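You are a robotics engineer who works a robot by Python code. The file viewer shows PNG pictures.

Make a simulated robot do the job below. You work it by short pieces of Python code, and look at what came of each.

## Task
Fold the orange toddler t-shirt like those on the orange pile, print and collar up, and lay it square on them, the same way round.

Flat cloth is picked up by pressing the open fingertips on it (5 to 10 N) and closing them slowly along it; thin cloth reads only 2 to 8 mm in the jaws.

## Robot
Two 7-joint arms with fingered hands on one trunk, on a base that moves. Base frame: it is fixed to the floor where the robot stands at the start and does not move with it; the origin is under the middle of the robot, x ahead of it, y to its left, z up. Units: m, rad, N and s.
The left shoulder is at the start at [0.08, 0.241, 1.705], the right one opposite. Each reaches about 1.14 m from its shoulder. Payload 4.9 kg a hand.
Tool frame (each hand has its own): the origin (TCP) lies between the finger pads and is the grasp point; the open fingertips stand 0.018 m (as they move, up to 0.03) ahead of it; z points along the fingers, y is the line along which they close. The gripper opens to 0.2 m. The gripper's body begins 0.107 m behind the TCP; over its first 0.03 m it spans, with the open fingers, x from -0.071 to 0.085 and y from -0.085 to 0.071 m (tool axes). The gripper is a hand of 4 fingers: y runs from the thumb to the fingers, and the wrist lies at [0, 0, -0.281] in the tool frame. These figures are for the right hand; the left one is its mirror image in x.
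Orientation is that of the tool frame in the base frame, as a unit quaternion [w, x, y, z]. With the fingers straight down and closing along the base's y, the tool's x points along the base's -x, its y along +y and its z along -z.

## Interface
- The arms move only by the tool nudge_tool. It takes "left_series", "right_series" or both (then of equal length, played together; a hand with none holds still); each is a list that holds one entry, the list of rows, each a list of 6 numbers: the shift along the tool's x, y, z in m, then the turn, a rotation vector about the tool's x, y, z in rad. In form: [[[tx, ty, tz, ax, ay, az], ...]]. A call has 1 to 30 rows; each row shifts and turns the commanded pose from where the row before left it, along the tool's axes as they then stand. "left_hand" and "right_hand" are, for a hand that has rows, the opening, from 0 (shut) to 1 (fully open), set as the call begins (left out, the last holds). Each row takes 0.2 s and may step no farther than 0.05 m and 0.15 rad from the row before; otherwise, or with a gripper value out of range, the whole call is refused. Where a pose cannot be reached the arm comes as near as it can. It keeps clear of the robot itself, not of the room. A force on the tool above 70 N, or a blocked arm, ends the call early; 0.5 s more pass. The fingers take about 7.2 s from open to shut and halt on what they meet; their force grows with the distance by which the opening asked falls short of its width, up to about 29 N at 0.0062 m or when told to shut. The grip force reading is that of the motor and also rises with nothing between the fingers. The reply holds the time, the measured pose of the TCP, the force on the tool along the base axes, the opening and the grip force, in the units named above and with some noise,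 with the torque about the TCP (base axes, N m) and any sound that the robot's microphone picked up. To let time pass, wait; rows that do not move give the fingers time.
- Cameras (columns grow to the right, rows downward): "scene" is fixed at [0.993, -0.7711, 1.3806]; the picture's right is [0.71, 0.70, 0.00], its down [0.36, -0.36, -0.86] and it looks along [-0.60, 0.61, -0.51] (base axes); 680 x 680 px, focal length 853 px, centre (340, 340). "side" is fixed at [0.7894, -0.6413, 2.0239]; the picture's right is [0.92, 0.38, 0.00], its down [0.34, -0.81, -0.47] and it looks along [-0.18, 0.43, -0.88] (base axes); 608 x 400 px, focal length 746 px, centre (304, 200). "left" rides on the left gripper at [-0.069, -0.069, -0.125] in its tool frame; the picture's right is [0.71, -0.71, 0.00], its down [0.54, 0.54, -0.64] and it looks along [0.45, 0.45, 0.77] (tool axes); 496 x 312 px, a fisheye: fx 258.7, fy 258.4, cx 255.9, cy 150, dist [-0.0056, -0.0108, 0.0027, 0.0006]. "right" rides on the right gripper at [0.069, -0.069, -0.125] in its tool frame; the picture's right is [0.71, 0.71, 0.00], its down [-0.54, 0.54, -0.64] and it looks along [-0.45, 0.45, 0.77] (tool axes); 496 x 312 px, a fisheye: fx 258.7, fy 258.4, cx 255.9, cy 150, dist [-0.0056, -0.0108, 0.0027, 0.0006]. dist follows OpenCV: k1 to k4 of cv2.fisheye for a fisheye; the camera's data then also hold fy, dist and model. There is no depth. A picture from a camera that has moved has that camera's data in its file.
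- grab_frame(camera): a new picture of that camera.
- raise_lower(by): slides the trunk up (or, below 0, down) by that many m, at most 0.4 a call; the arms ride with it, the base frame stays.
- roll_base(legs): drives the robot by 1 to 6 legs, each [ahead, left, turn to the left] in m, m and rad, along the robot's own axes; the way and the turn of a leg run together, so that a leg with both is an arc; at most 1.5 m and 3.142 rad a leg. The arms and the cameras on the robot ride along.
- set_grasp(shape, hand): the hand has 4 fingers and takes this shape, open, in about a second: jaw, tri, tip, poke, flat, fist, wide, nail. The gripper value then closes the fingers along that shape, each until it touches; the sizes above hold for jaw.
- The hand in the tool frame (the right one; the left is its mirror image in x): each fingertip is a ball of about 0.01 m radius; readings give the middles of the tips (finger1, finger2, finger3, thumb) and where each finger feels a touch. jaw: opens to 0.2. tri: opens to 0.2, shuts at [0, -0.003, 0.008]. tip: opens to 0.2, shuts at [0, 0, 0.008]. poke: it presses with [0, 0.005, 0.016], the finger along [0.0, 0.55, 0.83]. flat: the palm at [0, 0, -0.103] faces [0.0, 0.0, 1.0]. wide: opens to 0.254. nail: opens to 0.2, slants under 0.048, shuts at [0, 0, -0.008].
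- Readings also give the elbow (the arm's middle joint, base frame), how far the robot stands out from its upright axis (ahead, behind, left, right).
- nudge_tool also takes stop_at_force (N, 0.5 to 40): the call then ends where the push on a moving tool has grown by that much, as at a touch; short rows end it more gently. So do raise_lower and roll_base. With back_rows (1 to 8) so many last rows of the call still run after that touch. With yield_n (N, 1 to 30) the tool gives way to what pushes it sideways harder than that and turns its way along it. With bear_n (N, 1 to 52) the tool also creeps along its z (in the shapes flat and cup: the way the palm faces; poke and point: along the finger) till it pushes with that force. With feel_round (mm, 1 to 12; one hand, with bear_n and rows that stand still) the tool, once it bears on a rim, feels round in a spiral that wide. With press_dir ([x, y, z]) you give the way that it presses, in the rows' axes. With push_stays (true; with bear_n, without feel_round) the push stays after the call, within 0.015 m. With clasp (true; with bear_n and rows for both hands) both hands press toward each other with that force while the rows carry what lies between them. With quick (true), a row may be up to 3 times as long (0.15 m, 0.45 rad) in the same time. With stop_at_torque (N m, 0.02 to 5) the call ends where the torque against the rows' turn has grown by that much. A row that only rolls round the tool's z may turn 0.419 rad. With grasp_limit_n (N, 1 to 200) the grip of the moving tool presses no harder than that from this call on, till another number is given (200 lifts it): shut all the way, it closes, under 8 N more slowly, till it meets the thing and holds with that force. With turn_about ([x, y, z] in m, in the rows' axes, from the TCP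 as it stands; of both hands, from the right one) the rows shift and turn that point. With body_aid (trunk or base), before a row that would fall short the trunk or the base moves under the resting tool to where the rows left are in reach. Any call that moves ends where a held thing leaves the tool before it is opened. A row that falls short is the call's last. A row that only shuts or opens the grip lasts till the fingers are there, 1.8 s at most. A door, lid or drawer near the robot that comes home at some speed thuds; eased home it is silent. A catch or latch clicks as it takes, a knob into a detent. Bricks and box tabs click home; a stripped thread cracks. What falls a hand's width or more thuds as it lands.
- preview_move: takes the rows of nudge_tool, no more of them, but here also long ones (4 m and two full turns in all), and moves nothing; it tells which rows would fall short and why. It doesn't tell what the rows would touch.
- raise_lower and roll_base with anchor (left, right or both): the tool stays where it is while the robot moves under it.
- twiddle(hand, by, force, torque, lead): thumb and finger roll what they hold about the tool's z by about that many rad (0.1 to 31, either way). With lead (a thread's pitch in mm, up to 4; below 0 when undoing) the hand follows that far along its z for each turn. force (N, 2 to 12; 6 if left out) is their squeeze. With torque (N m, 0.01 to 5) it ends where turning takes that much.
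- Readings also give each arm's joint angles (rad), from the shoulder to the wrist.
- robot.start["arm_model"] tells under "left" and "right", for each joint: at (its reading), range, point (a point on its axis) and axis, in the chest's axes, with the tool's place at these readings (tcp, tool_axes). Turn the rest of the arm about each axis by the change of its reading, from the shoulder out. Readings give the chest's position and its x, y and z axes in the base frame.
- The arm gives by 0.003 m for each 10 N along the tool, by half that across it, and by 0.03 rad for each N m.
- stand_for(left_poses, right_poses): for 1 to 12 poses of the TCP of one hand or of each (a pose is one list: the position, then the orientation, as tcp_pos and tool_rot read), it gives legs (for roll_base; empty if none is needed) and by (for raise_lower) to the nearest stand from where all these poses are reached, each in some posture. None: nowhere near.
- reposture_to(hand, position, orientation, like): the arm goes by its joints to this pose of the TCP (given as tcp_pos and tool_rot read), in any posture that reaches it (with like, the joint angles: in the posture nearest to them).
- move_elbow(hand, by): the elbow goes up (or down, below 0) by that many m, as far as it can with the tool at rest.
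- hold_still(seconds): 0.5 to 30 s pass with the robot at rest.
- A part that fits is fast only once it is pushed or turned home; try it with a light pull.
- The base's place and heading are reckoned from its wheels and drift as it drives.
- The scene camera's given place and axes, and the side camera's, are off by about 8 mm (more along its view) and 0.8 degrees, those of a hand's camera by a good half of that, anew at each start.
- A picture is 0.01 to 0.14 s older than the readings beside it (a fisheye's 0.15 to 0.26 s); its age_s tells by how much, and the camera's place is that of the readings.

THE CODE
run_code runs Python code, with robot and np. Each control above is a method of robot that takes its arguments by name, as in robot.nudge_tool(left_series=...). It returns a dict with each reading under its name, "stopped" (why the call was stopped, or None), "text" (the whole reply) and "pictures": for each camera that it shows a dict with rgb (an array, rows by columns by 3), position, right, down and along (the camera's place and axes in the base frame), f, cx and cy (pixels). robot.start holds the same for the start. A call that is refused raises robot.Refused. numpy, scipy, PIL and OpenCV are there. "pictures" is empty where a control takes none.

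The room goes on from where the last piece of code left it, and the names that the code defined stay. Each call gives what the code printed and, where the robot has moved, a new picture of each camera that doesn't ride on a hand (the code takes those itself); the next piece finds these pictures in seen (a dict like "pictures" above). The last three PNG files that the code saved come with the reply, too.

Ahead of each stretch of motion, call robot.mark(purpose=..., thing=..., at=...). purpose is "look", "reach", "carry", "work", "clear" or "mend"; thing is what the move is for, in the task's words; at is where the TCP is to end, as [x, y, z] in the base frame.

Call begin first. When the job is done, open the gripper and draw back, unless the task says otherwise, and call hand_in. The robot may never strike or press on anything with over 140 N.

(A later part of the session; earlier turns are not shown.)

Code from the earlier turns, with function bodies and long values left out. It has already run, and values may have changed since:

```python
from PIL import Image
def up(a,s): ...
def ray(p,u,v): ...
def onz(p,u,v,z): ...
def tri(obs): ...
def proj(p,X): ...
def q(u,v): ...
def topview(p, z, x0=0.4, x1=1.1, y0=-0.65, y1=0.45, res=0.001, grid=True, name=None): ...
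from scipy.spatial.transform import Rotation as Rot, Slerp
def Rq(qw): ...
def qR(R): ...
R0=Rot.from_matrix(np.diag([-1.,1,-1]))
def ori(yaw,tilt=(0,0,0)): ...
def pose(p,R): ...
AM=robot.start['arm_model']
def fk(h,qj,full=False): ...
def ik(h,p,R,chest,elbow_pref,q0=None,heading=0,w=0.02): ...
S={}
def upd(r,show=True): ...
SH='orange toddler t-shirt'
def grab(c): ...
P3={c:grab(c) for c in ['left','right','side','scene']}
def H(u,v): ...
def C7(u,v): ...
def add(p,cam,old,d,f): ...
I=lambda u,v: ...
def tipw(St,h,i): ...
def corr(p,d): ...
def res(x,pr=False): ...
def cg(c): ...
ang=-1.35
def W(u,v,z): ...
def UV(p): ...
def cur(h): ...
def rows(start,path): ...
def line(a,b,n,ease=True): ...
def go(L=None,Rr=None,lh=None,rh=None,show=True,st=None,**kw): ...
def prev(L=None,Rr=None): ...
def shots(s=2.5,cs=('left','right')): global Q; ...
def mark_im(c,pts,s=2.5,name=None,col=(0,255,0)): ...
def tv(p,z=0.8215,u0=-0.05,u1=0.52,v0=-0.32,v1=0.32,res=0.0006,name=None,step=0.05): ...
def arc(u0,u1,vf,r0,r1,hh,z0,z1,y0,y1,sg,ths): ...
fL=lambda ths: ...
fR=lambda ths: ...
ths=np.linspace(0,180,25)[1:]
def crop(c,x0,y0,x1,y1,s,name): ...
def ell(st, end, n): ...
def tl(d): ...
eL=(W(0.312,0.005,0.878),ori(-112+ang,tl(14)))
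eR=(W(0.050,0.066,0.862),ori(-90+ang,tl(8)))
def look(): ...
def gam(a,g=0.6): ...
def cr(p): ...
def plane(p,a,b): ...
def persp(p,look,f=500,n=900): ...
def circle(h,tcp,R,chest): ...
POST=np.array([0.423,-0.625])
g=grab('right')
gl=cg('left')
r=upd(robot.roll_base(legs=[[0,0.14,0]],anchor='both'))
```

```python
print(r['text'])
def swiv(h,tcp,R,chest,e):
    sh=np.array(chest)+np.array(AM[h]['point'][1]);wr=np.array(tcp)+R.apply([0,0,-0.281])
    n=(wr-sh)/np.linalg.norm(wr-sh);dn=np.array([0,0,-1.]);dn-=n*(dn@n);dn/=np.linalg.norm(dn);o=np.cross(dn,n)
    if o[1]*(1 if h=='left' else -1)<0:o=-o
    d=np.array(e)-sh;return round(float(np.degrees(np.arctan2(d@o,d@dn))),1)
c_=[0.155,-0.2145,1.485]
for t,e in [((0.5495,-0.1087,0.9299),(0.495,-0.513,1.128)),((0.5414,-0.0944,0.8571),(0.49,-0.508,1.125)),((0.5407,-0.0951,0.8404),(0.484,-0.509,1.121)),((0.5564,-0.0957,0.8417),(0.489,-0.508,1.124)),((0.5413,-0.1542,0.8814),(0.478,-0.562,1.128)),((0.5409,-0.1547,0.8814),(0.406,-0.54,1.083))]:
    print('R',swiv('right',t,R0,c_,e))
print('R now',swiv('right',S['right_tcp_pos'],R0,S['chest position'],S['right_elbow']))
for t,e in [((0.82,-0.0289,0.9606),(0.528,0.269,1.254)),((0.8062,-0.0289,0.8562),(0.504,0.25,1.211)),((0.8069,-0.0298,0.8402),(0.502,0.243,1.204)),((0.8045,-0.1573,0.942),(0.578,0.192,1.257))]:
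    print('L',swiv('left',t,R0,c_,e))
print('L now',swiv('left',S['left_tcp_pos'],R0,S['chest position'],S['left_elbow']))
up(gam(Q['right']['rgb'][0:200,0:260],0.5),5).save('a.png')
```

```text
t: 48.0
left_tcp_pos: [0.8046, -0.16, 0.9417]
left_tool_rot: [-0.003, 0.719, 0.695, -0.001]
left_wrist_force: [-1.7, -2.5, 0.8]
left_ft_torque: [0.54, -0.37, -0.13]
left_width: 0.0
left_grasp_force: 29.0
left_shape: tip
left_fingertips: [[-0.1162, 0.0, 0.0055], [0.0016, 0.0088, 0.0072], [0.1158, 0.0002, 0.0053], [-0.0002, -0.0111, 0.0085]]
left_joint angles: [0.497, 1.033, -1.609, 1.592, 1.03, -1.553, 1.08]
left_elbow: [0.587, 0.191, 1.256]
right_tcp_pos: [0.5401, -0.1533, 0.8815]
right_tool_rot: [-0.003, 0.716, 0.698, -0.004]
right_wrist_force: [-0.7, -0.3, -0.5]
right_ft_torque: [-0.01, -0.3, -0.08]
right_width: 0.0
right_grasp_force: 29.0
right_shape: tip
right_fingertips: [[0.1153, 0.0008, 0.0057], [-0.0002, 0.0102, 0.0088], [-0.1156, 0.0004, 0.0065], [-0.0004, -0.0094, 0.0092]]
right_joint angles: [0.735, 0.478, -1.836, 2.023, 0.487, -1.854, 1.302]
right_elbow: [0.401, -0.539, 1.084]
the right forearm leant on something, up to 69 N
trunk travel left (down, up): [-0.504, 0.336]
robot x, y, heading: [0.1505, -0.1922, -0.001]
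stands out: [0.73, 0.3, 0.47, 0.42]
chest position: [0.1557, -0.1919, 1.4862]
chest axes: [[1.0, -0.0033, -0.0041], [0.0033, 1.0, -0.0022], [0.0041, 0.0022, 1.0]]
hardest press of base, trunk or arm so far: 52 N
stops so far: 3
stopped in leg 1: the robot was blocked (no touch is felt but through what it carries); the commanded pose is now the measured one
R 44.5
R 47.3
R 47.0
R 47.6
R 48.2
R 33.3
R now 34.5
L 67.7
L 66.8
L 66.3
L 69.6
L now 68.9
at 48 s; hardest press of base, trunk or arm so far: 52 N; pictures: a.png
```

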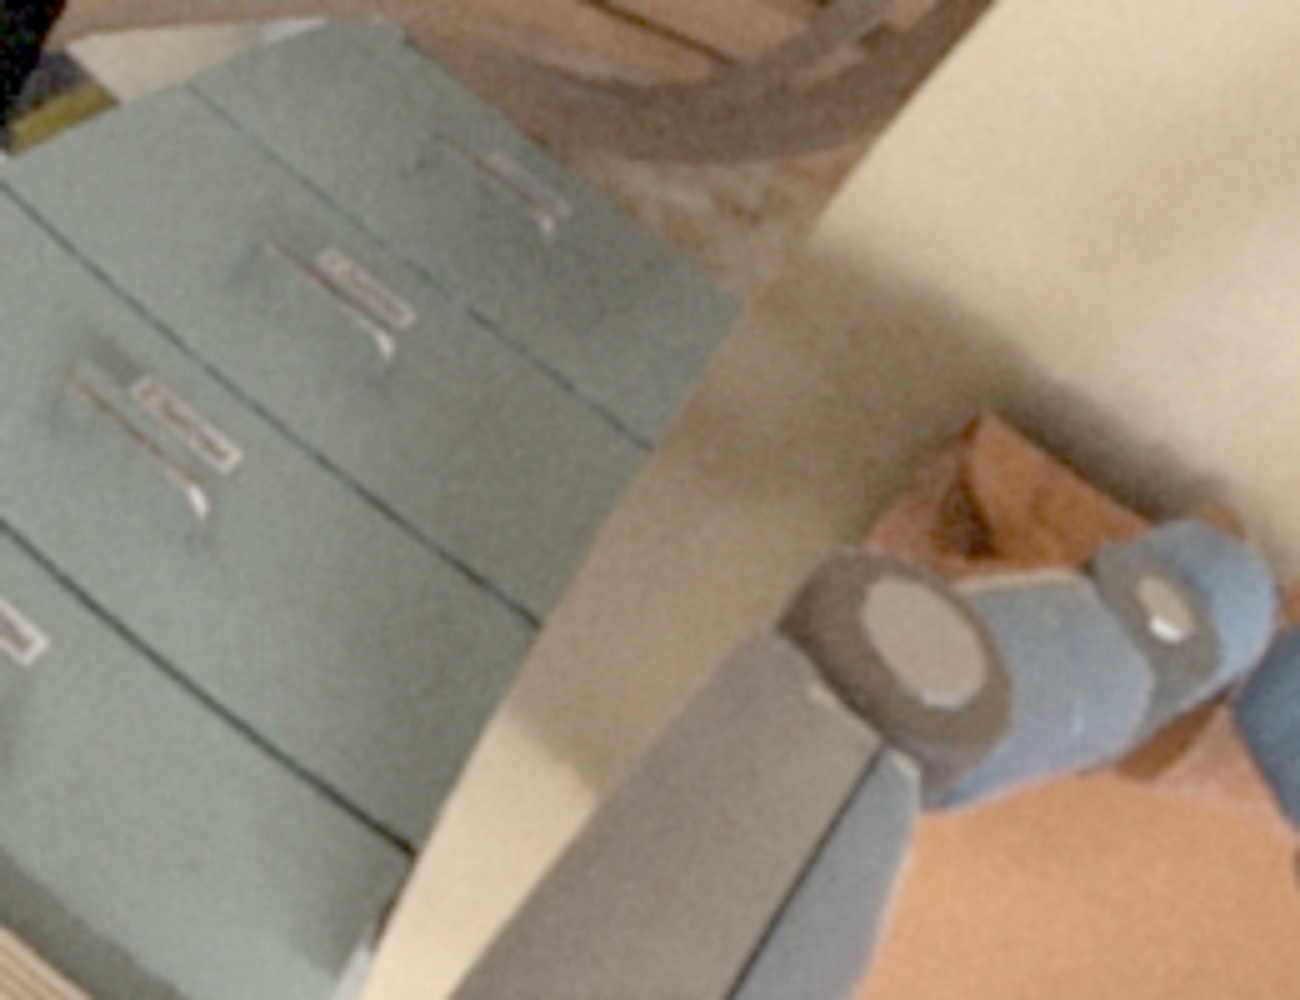

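```python
def simq(h,qj,chest,path,dchest=None,wt=None):
    qj=np.array(qj,float);out=[];chest=np.array(chest,float);Wi=np.diag(1/np.array(wt if wt is not None else np.ones(7)))
    t0,T0=fk(h,qj);off=np.array(path[0][0])-chest-t0
    for k,(p,R) in enumerate(path):
        c=chest+(np.array(dchest)*k/(len(path)-1) if dchest is not None else 0)
        for it in range(4):
            t,T,pts,ax=fk(h,qj,True)
            J=np.r_[np.cross(ax,t-pts).T,ax.T]
            e=np.r_[np.array(p)-c-off-t,Rot.from_matrix(R.as_matrix()@T.T).as_rotvec()]
            qj=qj+Wi@J.T@np.linalg.solve(J@Wi@J.T+1e-6*np.eye(6),e)
        out.append((qj.copy(),fk(h,qj,True)[2][3]+c))
    return out
# check on the first half of the fold
st=(np.array([0.5564,-0.0957,0.8417]),ori(-91.3))
o=simq('right',[0.342,0.642,-1.724,1.785,0.635,-1.646,1.496],c_,[st]+fR(ths[:12]));print(o[-1][0].round(3),o[-1][1].round(3),'true [0.539, 0.668, -1.836, 1.984, 0.653, -1.742, 1.515] [0.478,-0.562,1.128]')
o=simq('right',[0.637,0.464,-1.763,1.986,0.48,-1.859,1.316],c_,[cur('right')]*8,dchest=[0,0.14,0])
for a,b in o: print(a.round(3),b.round(3))
```

```text
[ 0.545  0.671 -1.84   1.992  0.657 -1.74   1.517] [ 0.482 -0.559  1.13 ] true [0.539, 0.668, -1.836, 1.984, 0.653, -1.742, 1.515] [0.478,-0.562,1.128]
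[ 0.635  0.462 -1.755  1.982  0.487 -1.861  1.315] [ 0.41  -0.535  1.083]
[ 0.724  0.477 -1.821  2.015  0.495 -1.856  1.301] [ 0.404 -0.533  1.085]
[ 0.804  0.5   -1.883  2.045  0.507 -1.847  1.292] [ 0.4   -0.533  1.088]
[ 0.876  0.529 -1.937  2.073  0.522 -1.835  1.284] [ 0.397 -0.532  1.093]
[ 0.941  0.56  -1.985  2.1    0.538 -1.82   1.277] [ 0.393 -0.532  1.099]
[ 1.001  0.594 -2.027  2.124  0.554 -1.802  1.268] [ 0.389 -0.531  1.106]
[ 1.056  0.628 -2.064  2.146  0.57  -1.783  1.257] [ 0.384 -0.53   1.113]
[ 1.107  0.663 -2.096  2.166  0.586 -1.762  1.245] [ 0.378 -0.529  1.121]
at 48 s; hardest press of base, trunk or arm so far: 52 N; pictures: none, as the robot has not moved
```

```python
POST=np.array([0.418,-0.62])
print(circle('right',*cur('right'),S['chest position']))
r=upd(robot.move_elbow(hand='right',by=-0.04));print(r['text'][-420:])
print(np.linalg.norm(np.array(S['right_elbow'][:2])-POST))
def chk(h,path,**k):
    o=simq(h,S[h+'_joint angles'],S['chest position'],[cur(h)]+list(path),**k)
    E=np.array([e for _,e in o]);Qs=np.array([a for a,_ in o])
    print(h,'end q',Qs[-1].round(2),'end elbow',E[-1].round(3),'min post %.3f'%np.linalg.norm(E[:,:2]-POST,axis=1).min(),'min y %.3f'%E[:,1].min(),'min z %.3f'%E[:,2].min(),'max|j6| %.2f'%np.abs(Qs[:,5]).max(),'min j4 %.2f'%Qs[:,3].min())
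    return o
chk('right',ell(cur('right'),eR,10));chk('left',ell(cur('left'),eL,10));
```

```text
(np.float64(0.529), [(0, [0.246, -0.416, 1.039], 1.88), (15, [0.31, -0.477, 1.048], 1.86), (30, [0.38, -0.525, 1.075], 1.79), (45, [0.452, -0.555, 1.117], 1.68), (60, [0.52, -0.567, 1.173], 1.55)])
t 49.3 stopped None
  left [0.8043, -0.1606, 0.9422] yaw -91.9 z [-0.01  0.   -1.  ] F [-3.0, -2.5, 0.1] w 0.0 g 28.8 elb [0.587, 0.192, 1.256] q [0.499, 1.033, -1.609, 1.592, 1.031, -1.553, 1.079]
  right [0.5406, -0.1541, 0.8817] yaw -91.5 z [-0.01  0.   -1.  ] F [-0.8, 1.3, 0.7] w 0.0 g 28.7 elb [0.312, -0.482, 1.047] q [0.934, 0.218, -1.833, 2.021, 0.236, -1.955, 1.016]
 -1.955, 1.016]
right_elbow: [0.312, -0.482, 1.047]
the right forearm leant on something, up to 17 N
trunk travel left (down, up): [-0.504, 0.336]
robot x, y, heading: [0.1504, -0.1921, -0.001]
stands out: [0.73, 0.3, 0.47, 0.37]
chest position: [0.1547, -0.194, 1.4858]
chest axes: [[1.0, -0.0031, -0.0035], [0.0031, 1.0, -0.0006], [0.0035, 0.0006, 1.0]]
hardest press of base, trunk or arm so far: 52 N
stops so far: 3
0.17401149387324966
right end q [ 1.19  0.38 -2.08  2.06  0.42 -1.73  1.06] end elbow [ 0.32  -0.558  1.065] min post 0.117 min y -0.558 min z 1.048 max|j6| 1.96 min j4 2.02
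left end q [ 0.08  1.08 -1.66  1.2   1.04 -1.55  0.8 ] end elbow [0.624 0.041 1.272] min post 0.692 min y 0.041 min z 1.257 max|j6| 1.57 min j4 1.20
at 49 s; hardest press of base, trunk or arm so far: 52 N; pictures: scene, side
```

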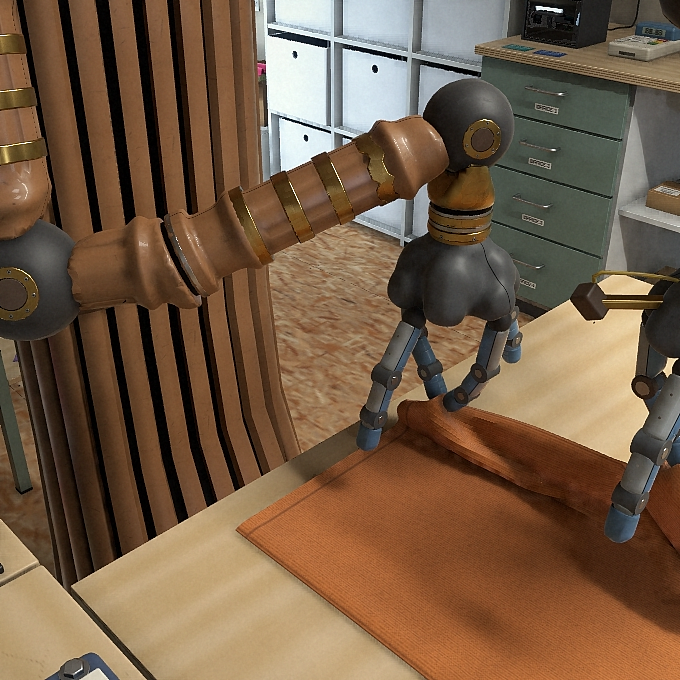

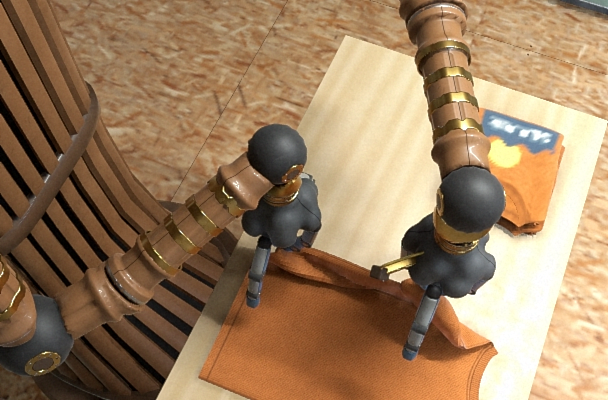

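```python
eR=(W(0.050,0.068,0.860),ori(-90+ang))
chk('right',ell(cur('right'),eR,10))
robot.mark(purpose='work',thing=SH,at=[float(v) for v in eL[0]])
r=go(ell(cur('left'),eL,10),ell(cur('right'),eR,10));print([l for l in r['text'].split('\n') if 'leant' in l or 'reach' in l]);shots(cs=());look()
```

```text
right end q [ 1.04  0.3  -1.95  2.01  0.3  -1.88  1.04] end elbow [ 0.323 -0.516  1.055] min post 0.141 min y -0.516 min z 1.048 max|j6| 1.96 min j4 2.01
t 52.6 stopped None
  left [0.808, -0.2498, 0.8772] yaw -112.9 z [ 0.01  0.24 -0.97] F [-1.7, -2.1, -0.8] w 0.0 g 28.8 elb [0.623, 0.04, 1.269] q [0.093, 1.072, -1.658, 1.213, 1.023, -1.552, 0.805]
  right [0.5476, -0.1806, 0.8597] yaw -91.5 z [ 0.  0. -1.] F [-0.4, 0.8, 1.5] w 0.0 g 28.6 elb [0.322, -0.521, 1.0551] q [1.044, 0.307, -1.963, 2.012, 0.291, -1.874, 1.051]
[]
at 53 s; hardest press of base, trunk or arm so far: 52 N; pictures: scene, side, a.png, b.png, c.png
```

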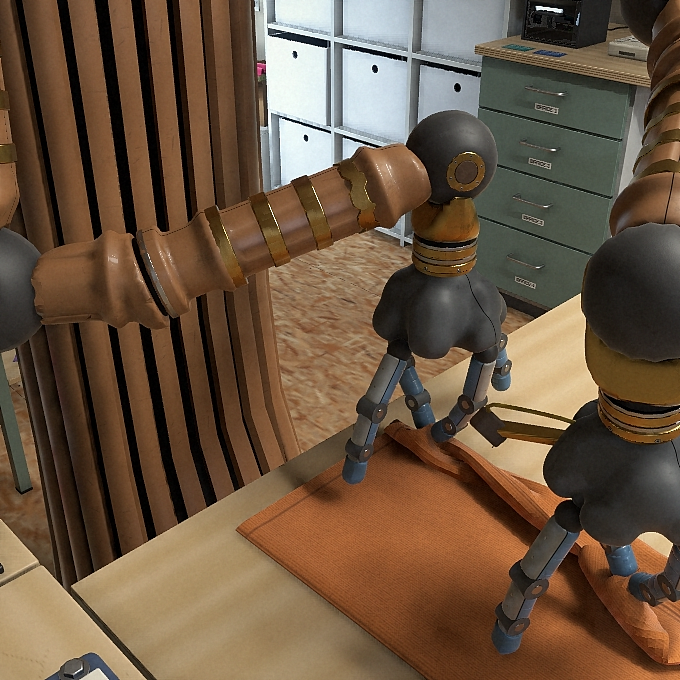

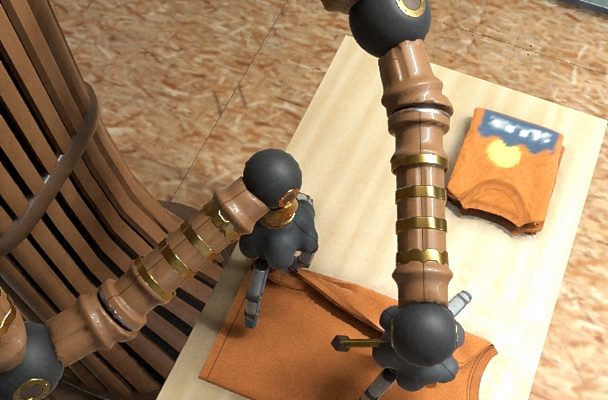

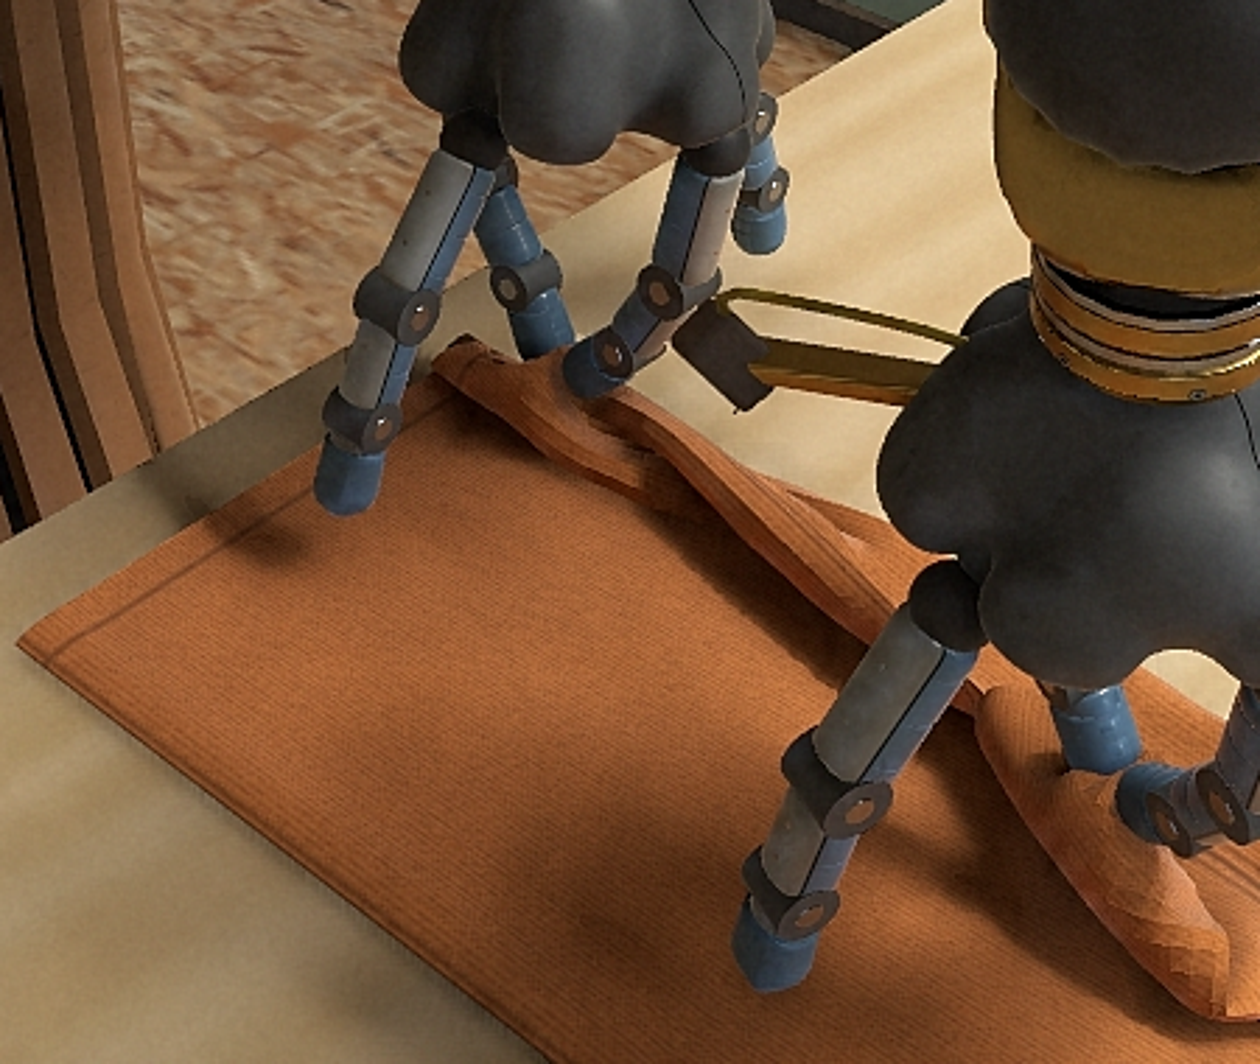

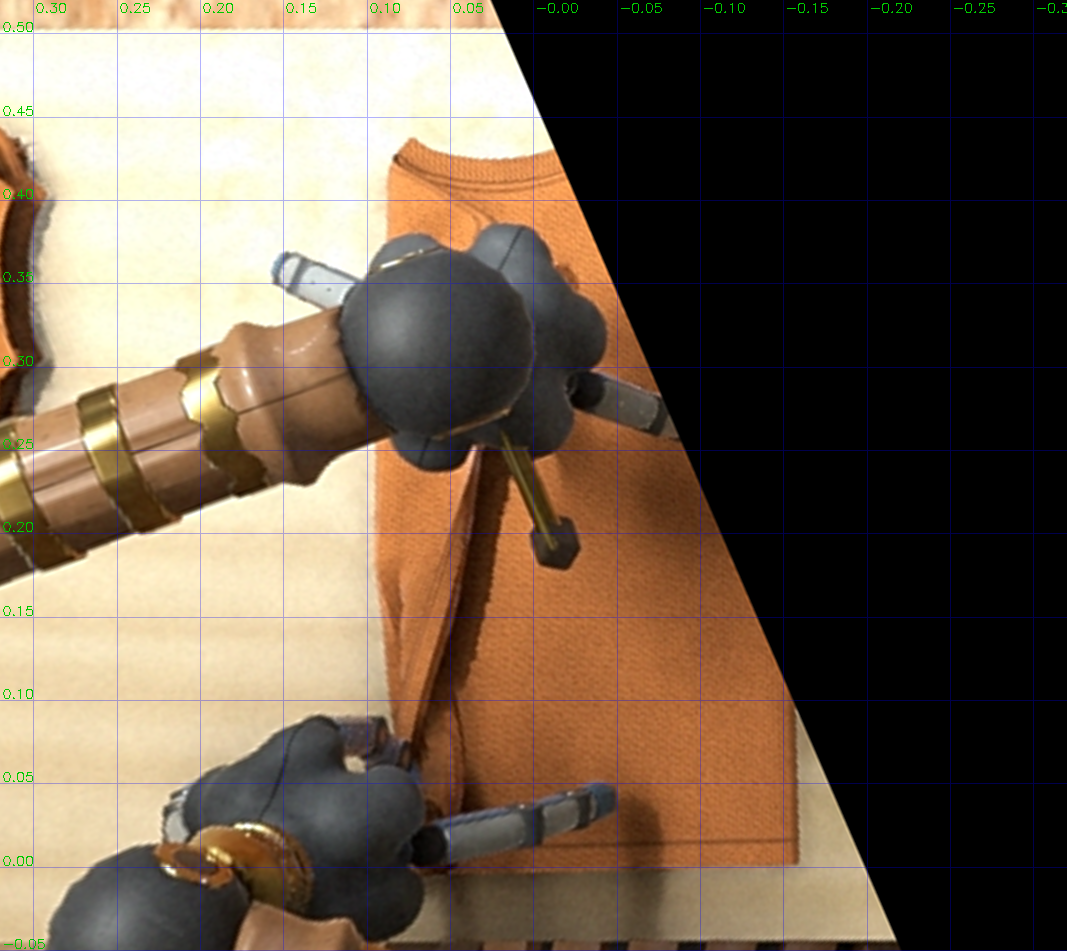

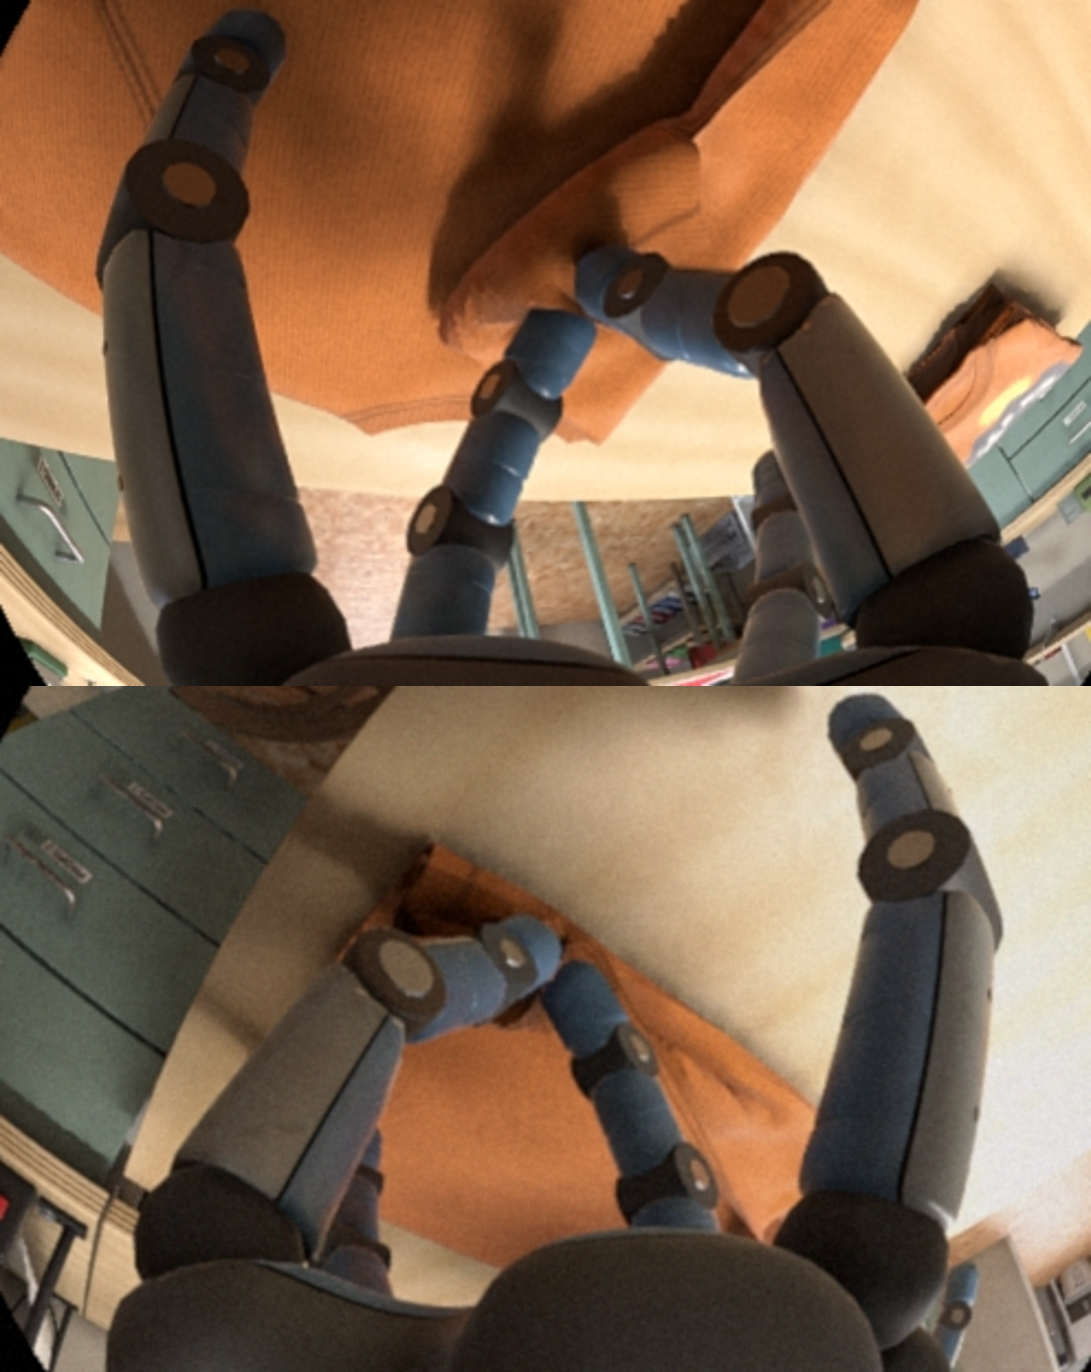

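```python
p0=cur('right');e=(W(0.045,0.085,0.915),p0[1])
path=[p0]*5+line(p0,e,6)
chk('right',path)
robot.mark(purpose='clear',thing=SH,at=[float(v) for v in e[0]])
r=go(None,path,rh=0.21);print([l for l in r['text'].split('\n') if 'leant' in l or 'reach' in l]);shots(cs=());look()
```

```text
right end q [ 0.89  0.21 -1.75  2.09  0.23 -2.04  1.  ] end elbow [ 0.317 -0.476  1.048] min post 0.139 min y -0.518 min z 1.048 max|j6| 2.04 min j4 2.01
t 56.0 stopped None
  left [0.8085, -0.2499, 0.877] yaw -112.9 z [ 0.01  0.24 -0.97] F [-1.4, -2.6, -0.4] w 0.0 g 28.7 elb [0.623, 0.04, 1.269] q [0.093, 1.072, -1.656, 1.213, 1.025, -1.552, 0.805]
  right [0.5437, -0.1635, 0.9158] yaw -91.5 z [ 0. -0. -1.] F [0.4, -1.8, -0.2] w 0.0426 g 0.1 elb [0.345, -0.502, 1.057] q [0.824, 0.305, -1.759, 2.093, 0.325, -2.009, 1.11]
[]
at 56 s; hardest press of base, trunk or arm so far: 52 N; pictures: scene, side, a.png, b.png, c.png
```

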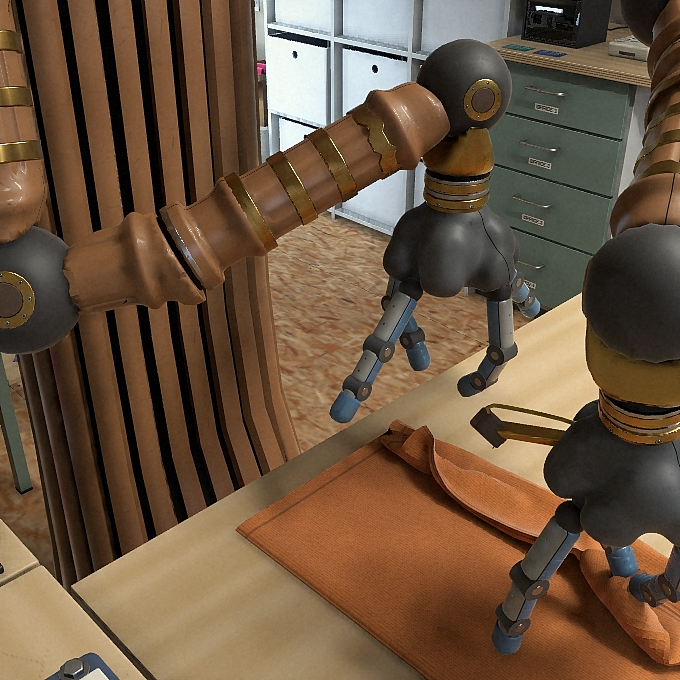

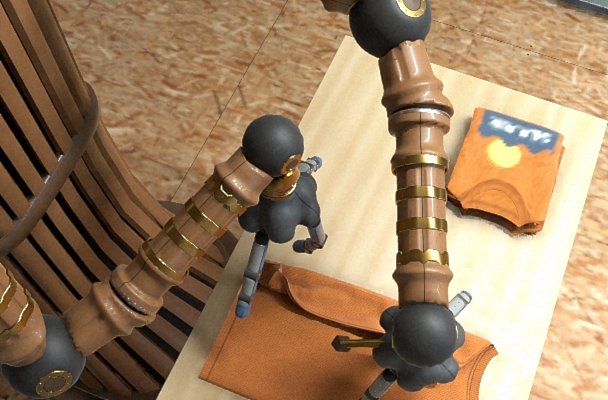

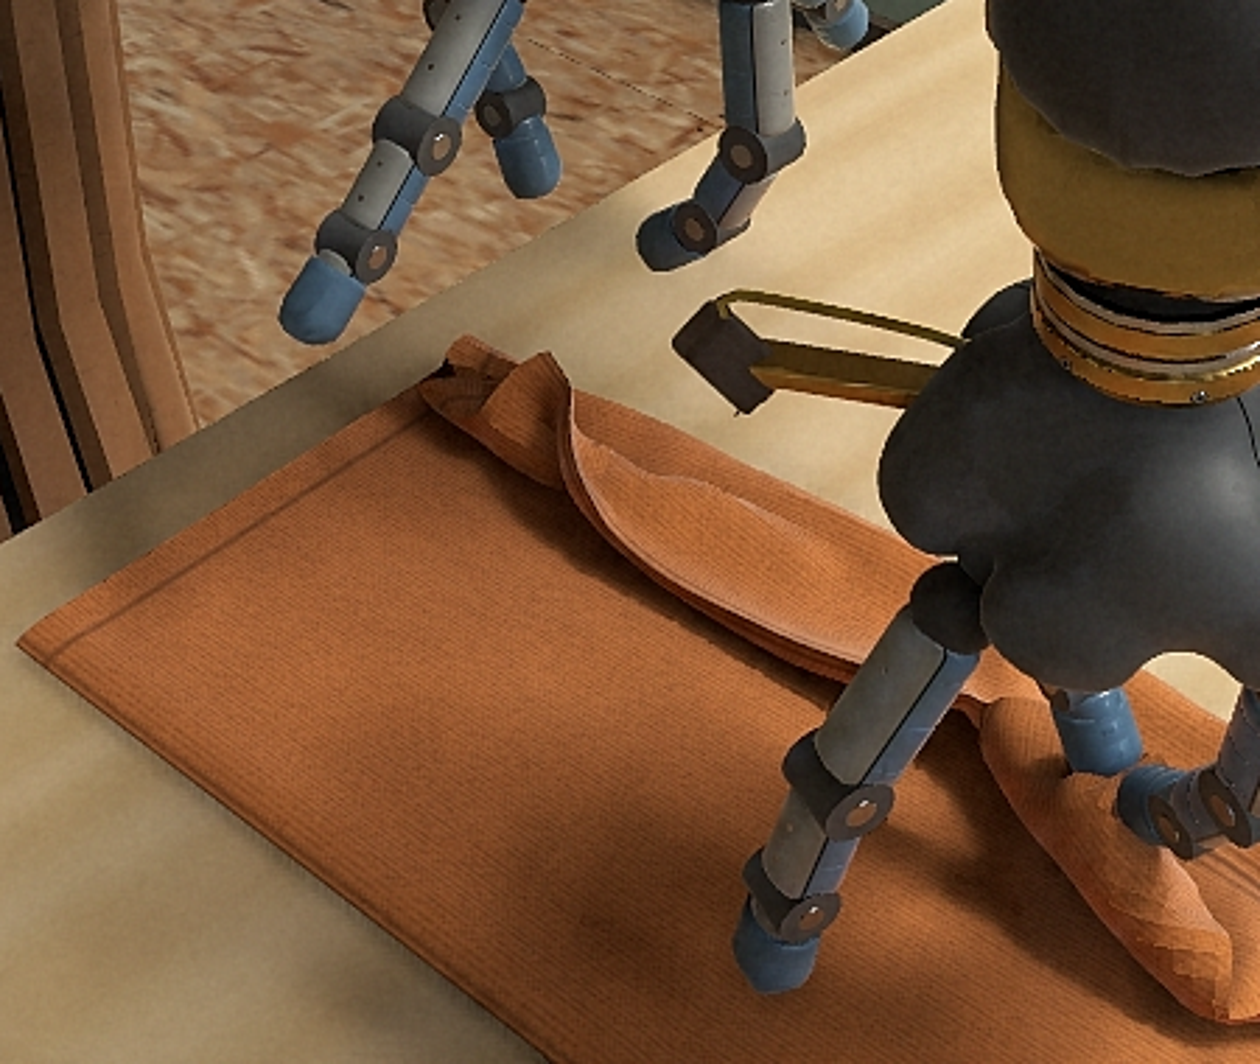

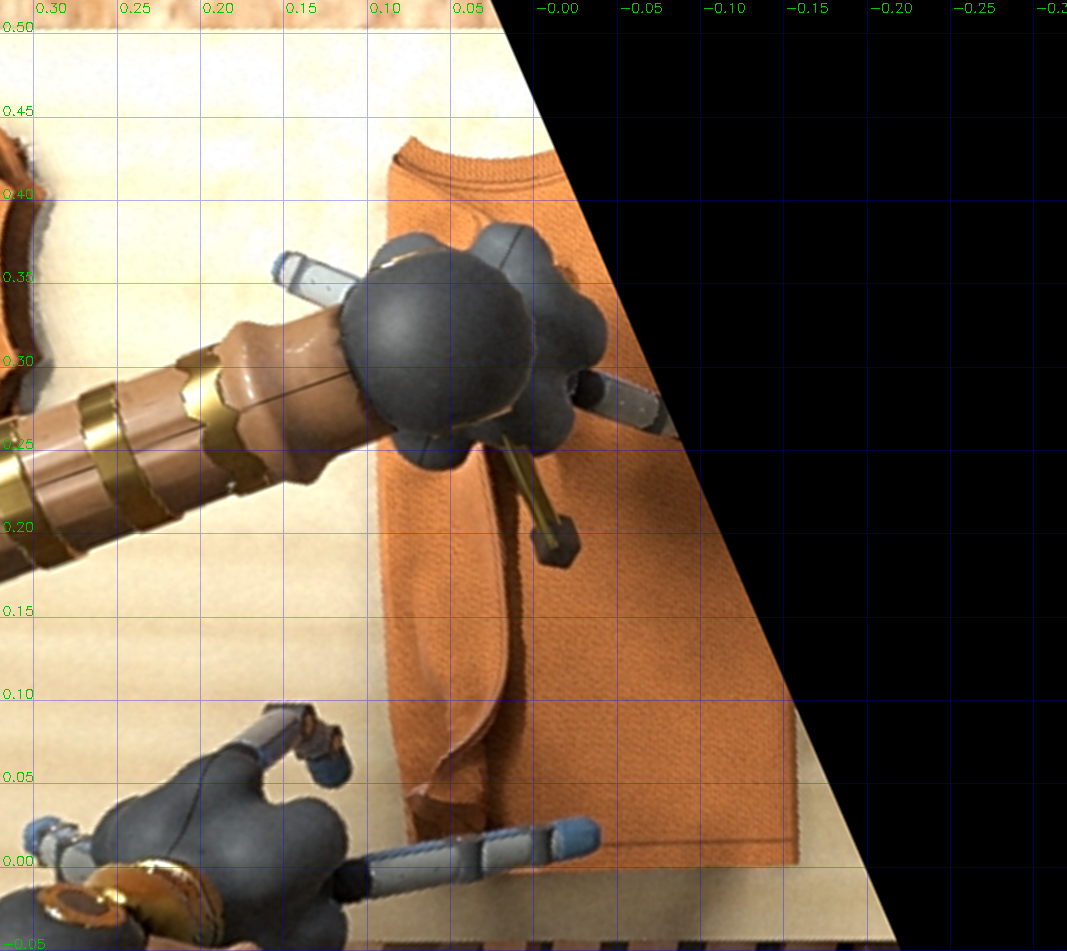

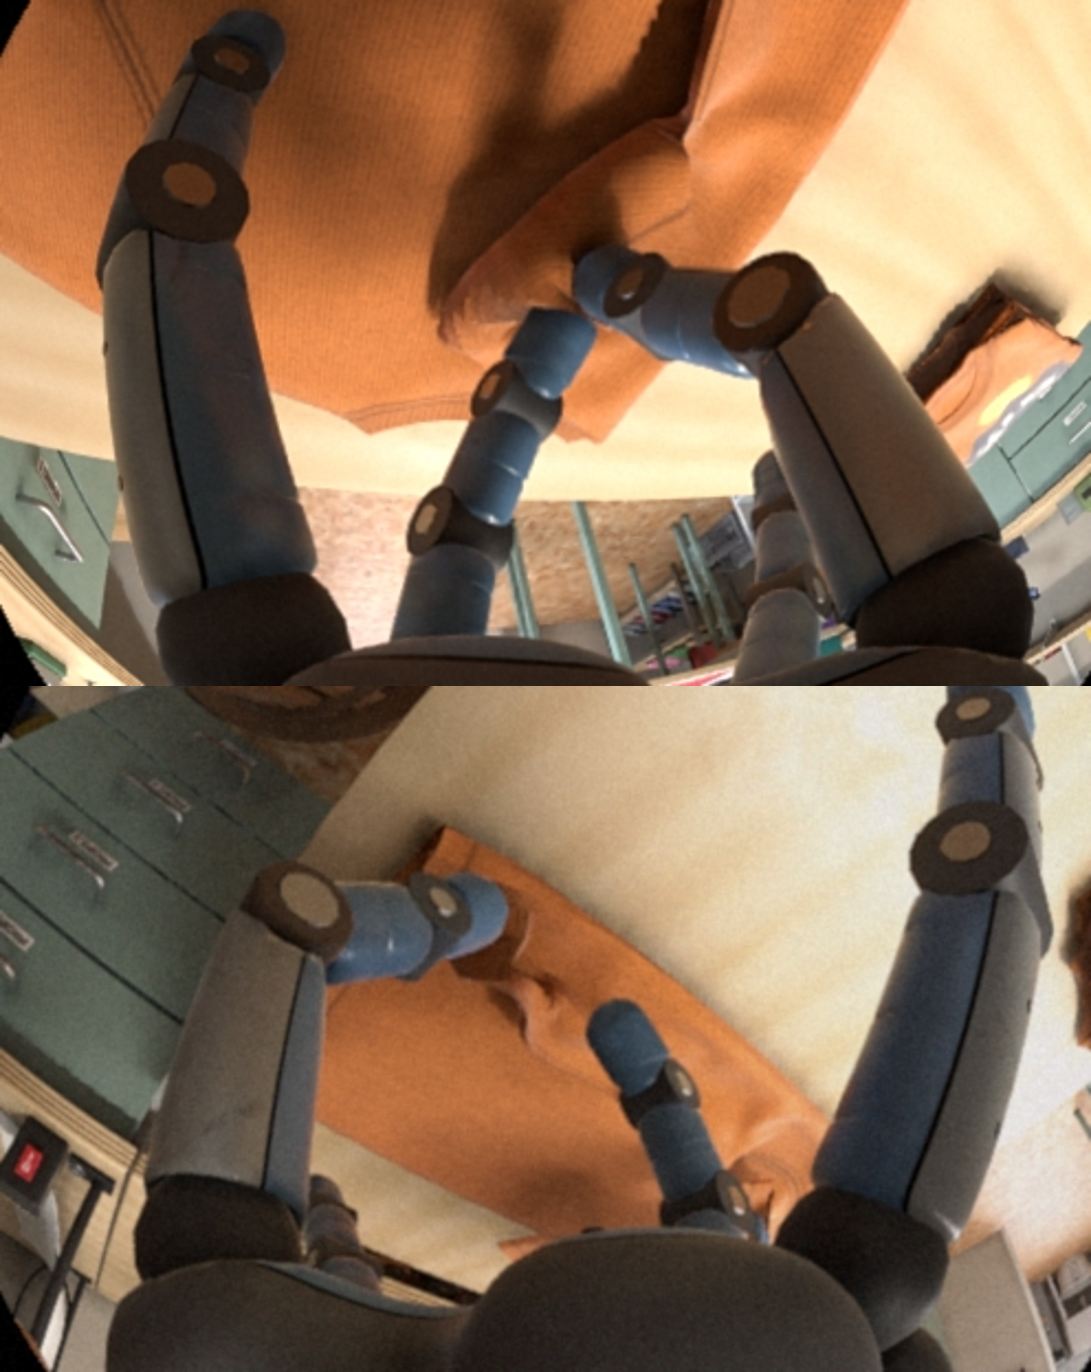

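```python
def simq(h,qj,chests,path):
    # chests: list of (pos,heading_deg) or a single one
    if not isinstance(chests,list): chests=[chests]*len(path)
    qj=np.array(qj,float);out=[];rg=np.array(AM[h]['range'])
    def loc(c,p,R):
        Rh=Rot.from_euler('z',c[1],degrees=True);return Rh.inv().apply(np.array(p)-c[0]),(Rh.inv()*R).as_matrix(),Rh
    for c,(p,R) in zip(chests,path):
        pc,Rc,Rh=loc(c,p,R)
        for it in range(4):
            t,T,pts,ax=fk(h,qj,True)
            J=np.r_[np.cross(ax,t-pts).T,ax.T]
            e=np.r_[pc-t,Rot.from_matrix(Rc@T.T).as_rotvec()]
            qj=qj+J.T@np.linalg.solve(J@J.T+1e-4*np.eye(6),e)
        t,T,pts,ax=fk(h,qj,True)
        out.append((qj.copy(),Rh.apply(pts[3])+c[0],Rh.apply(pts[5])+c[0],Rh.apply(t)+c[0],Rh.apply(pts[1])+c[0],np.linalg.norm(t-pc)))
    return out
def chest_now():
    A=np.array(S['chest axes']);return (np.array(S['chest position']),float(np.degrees(np.arctan2(A[0][1],A[0][0]))))
def rep(h,o):
    E=np.array([x[1] for x in o]);Qs=np.array([x[0] for x in o]);Wr=np.array([x[2] for x in o])
    dp=min(np.linalg.norm((E*(1-t)+Wr*t)[:,:2]-POST,axis=1).min() for t in np.linspace(0,1,8))
    print(h,'end q',Qs[-1].round(2),'elbow',E[-1].round(3),'post %.3f'%dp,'min y %.3f'%E[:,1].min(),'min z %.3f'%E[:,2].min(),'|j6| %.2f'%np.abs(Qs[:,5]).max(),'j4 %.2f..%.2f'%(Qs[:,3].min(),Qs[:,3].max()),'j1 %.2f..%.2f'%(Qs[:,0].min(),Qs[:,0].max()),'j3 %.2f'%np.abs(Qs[:,2]).max(),'j7 %.2f'%np.abs(Qs[:,6]).max(),'err %.3f'%max(x[5] for x in o))
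def chk(h,path):
    o=simq(h,S[h+'_joint angles'],chest_now(),[cur(h)]+list(path));rep(h,o);return o
def gap(oa,ob):
    def pts(x): return np.array([a*(1-t)+b*t for a,b in[(x[4],x[1]),(x[1],x[2]),(x[2],x[3])] for t in np.linspace(0,1,8)])
    return round(min(np.linalg.norm(pts(a)[:,None]-pts(b)[None],axis=2).min() for a,b in zip(oa,ob)),3)
c0=chest_now()
for (bx,by,hd) in [(0.18,-0.11,-30),(0.2,-0.12,-30),(0.18,-0.12,-35)]:
    print('stand',bx,by,hd)
    c1=(np.array([bx+0.005,by,c0[0][2]]),hd)
    cs=[(c0[0]*(1-t)+c1[0]*t,hd*t) for t in np.linspace(0,1,10)]
    oL=simq('left',S['left_joint angles'],cs,[cur('left')]*10);rep('left',oL)
    Rh=Rot.from_euler('z',hd,degrees=True);pR=(c1[0]+Rh.apply(cur('right')[0]-c0[0]),Rh*cur('right')[1])
    seqL=[cur('left'),(W(0.305,0.19,0.905),ori(-70)),(W(0.322,0.02,0.915),ori(-105,tl(35))),(W(0.3,-0.21,0.92),ori(-180)),(W(0.3,-0.21,0.84),ori(-180)),(W(0.3,0.06,0.86),ori(-180,tl(-45)))]
    seqR=[pR,(W(0.02,0.13,0.87),ori(0)),(W(0.02,0.02,0.855),ori(0,tl(35))),(W(0.02,-0.14,0.90),ori(0)),(W(0.02,-0.14,0.84),ori(0)),(W(0.02,-0.01,0.855),ori(0,tl(-45)))]
    ql=oL[-1][0];qr=S['right_joint angles']
    for i in range(len(seqL)-1):
        a=simq('left',ql,c1,line(seqL[i],seqL[i+1],10));b=simq('right',qr,c1,line(seqR[i],seqR[i+1],10));ql=a[-1][0];qr=b[-1][0]
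        if bx==0.18 and hd==-30 or i in(1,3): rep(' L',a);rep(' R',b)
        print('   gap',i,gap(a,b))
```

```text
stand 0.18 -0.11 -30
left end q [ 0.69  1.   -1.77  1.56  0.98 -1.65  1.1 ] elbow [0.747 0.083 1.24 ] post 0.492 min y 0.035 min z 1.240 |j6| 1.65 j4 1.18..1.56 j1 0.07..0.69 j3 1.77 j7 1.10 err 0.000
 L end q [ 1.41  0.91 -1.88  1.98  0.86 -1.6   1.54] elbow [0.622 0.307 1.203] post 0.503 min y 0.099 min z 1.203 |j6| 1.65 j4 1.60..1.98 j1 0.73..1.41 j3 1.88 j7 1.54 err 0.000
 R end q [ 0.16  0.75 -1.84  1.91  0.72 -1.64 -0.26] elbow [ 0.387 -0.511  1.153] post 0.113 min y -0.525 min z 1.062 |j6| 1.98 j4 1.91..2.08 j1 0.16..0.80 j3 1.84 j7 1.03 err 0.000
   gap 0 0.264
 L end q [ 0.46  1.06 -1.73  1.35  1.04 -1.94  1.25] elbow [ 0.755 -0.003  1.262] post 0.456 min y -0.003 min z 1.206 |j6| 1.94 j4 1.35..1.95 j1 0.46..1.34 j3 1.86 j7 1.53 err 0.000
 R end q [ 0.88  0.85 -2.14  1.94  1.17 -1.   -0.92] elbow [ 0.218 -0.666  1.177] post 0.092 min y -0.666 min z 1.152 |j6| 1.60 j4 1.93..2.00 j1 0.22..0.88 j3 2.14 j7 0.92 err 0.000
   gap 1 0.288
 L end q [ 0.31  1.13 -1.66  1.31  1.16 -1.39  0.01] elbow [ 0.757 -0.062  1.293] post 0.397 min y -0.062 min z 1.265 |j6| 1.91 j4 1.31..1.42 j1 0.31..0.45 j3 1.73 j7 1.18 err 0.000
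 R end q [ 0.76  1.1  -2.1   2.13  0.89 -1.43 -0.55] elbow [ 0.274 -0.717  1.265] post 0.060 min y -0.717 min z 1.183 |j6| 1.43 j4 1.96..2.13 j1 0.76..0.88 j3 2.14 j7 0.89 err 0.000
   gap 2 0.263
 L end q [ 0.26  1.05 -1.69  1.15  1.12 -1.27 -0.06] elbow [ 0.732 -0.078  1.259] post 0.404 min y -0.078 min z 1.259 |j6| 1.38 j4 1.15..1.30 j1 0.26..0.31 j3 1.69 j7 0.06 err 0.000
 R end q [ 0.76  1.04 -2.17  2.01  0.82 -1.34 -0.58] elbow [ 0.271 -0.703  1.241] post 0.061 min y -0.716 min z 1.241 |j6| 1.42 j4 2.01..2.12 j1 0.76..0.76 j3 2.17 j7 0.58 err 0.000
   gap 3 0.267
 L end q [ 1.47  0.98 -2.13  1.77  1.44 -0.6  -0.84] elbow [0.609 0.334 1.217] post 0.418 min y -0.043 min z 1.209 |j6| 1.24 j4 1.25..1.78 j1 0.35..1.47 j3 2.13 j7 0.84 err 0.000
 R end q [-0.11  0.83 -1.93  1.62  0.71 -2.12 -0.14] elbow [ 0.441 -0.448  1.177] post 0.043 min y -0.693 min z 1.177 |j6| 2.12 j4 1.62..2.02 j1 -0.11..0.71 j3 2.17 j7 0.53 err 0.000
   gap 4 0.27
stand 0.2 -0.12 -30
left end q [ 0.72  0.99 -1.8   1.63  0.96 -1.66  1.14] elbow [0.762 0.086 1.235] post 0.492 min y 0.035 min z 1.235 |j6| 1.66 j4 1.18..1.63 j1 0.07..0.72 j3 1.80 j7 1.14 err 0.000
   gap 0 0.249
 L end q [ 0.5   1.04 -1.74  1.42  1.04 -1.96  1.29] elbow [0.773 0.002 1.255] post 0.456 min y 0.002 min z 1.206 |j6| 1.96 j4 1.42..2.01 j1 0.50..1.39 j3 1.91 j7 1.56 err 0.000
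 R end q [ 0.88  0.88 -2.2   1.98  1.13 -0.95 -0.86] elbow [ 0.238 -0.684  1.184] post 0.074 min y -0.684 min z 1.147 |j6| 1.61 j4 1.96..2.04 j1 0.22..0.88 j3 2.20 j7 0.86 err 0.000
   gap 1 0.29
   gap 2 0.266
 L end q [ 0.29  1.04 -1.72  1.23  1.1  -1.28  0.  ] elbow [ 0.755 -0.074  1.255] post 0.404 min y -0.074 min z 1.255 |j6| 1.39 j4 1.23..1.38 j1 0.29..0.34 j3 1.72 j7 0.06 err 0.000
 R end q [ 0.75  1.06 -2.22  2.06  0.8  -1.33 -0.52] elbow [ 0.291 -0.716  1.246] post 0.048 min y -0.729 min z 1.246 |j6| 1.41 j4 2.06..2.17 j1 0.75..0.76 j3 2.22 j7 0.52 err 0.000
   gap 3 0.273
   gap 4 0.275
stand 0.18 -0.12 -35
left end q [ 0.85  1.   -1.82  1.65  0.96 -1.65  1.12] elbow [0.757 0.085 1.238] post 0.492 min y 0.035 min z 1.238 |j6| 1.65 j4 1.18..1.65 j1 0.07..0.85 j3 1.82 j7 1.12 err 0.000
   gap 0 0.283
 L end q [ 0.62  1.05 -1.77  1.45  1.04 -1.96  1.29] elbow [7.700e-01 1.000e-03 1.257e+00] post 0.456 min y 0.001 min z 1.212 |j6| 1.96 j4 1.45..2.00 j1 0.62..1.51 j3 1.92 j7 1.53 err 0.000
 R end q [ 0.77  0.8  -2.08  1.89  1.17 -1.05 -0.96] elbow [ 0.202 -0.653  1.162] post 0.108 min y -0.653 min z 1.150 |j6| 1.60 j4 1.88..1.96 j1 0.09..0.77 j3 2.08 j7 0.96 err 0.000
   gap 1 0.288
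   gap 2 0.265
 L end q [ 0.43  1.04 -1.74  1.27  1.1  -1.28  0.  ] elbow [ 0.755 -0.074  1.256] post 0.404 min y -0.074 min z 1.256 |j6| 1.39 j4 1.27..1.42 j1 0.43..0.47 j3 1.74 j7 0.06 err 0.000
 R end q [ 0.65  1.   -2.12  1.97  0.83 -1.38 -0.62] elbow [ 0.255 -0.695  1.228] post 0.070 min y -0.708 min z 1.228 |j6| 1.46 j4 1.97..2.07 j1 0.65..0.65 j3 2.12 j7 0.62 err 0.000
   gap 3 0.273
   gap 4 0.274
at 56 s; hardest press of base, trunk or arm so far: 52 N; pictures: none, as the robot has not moved
```

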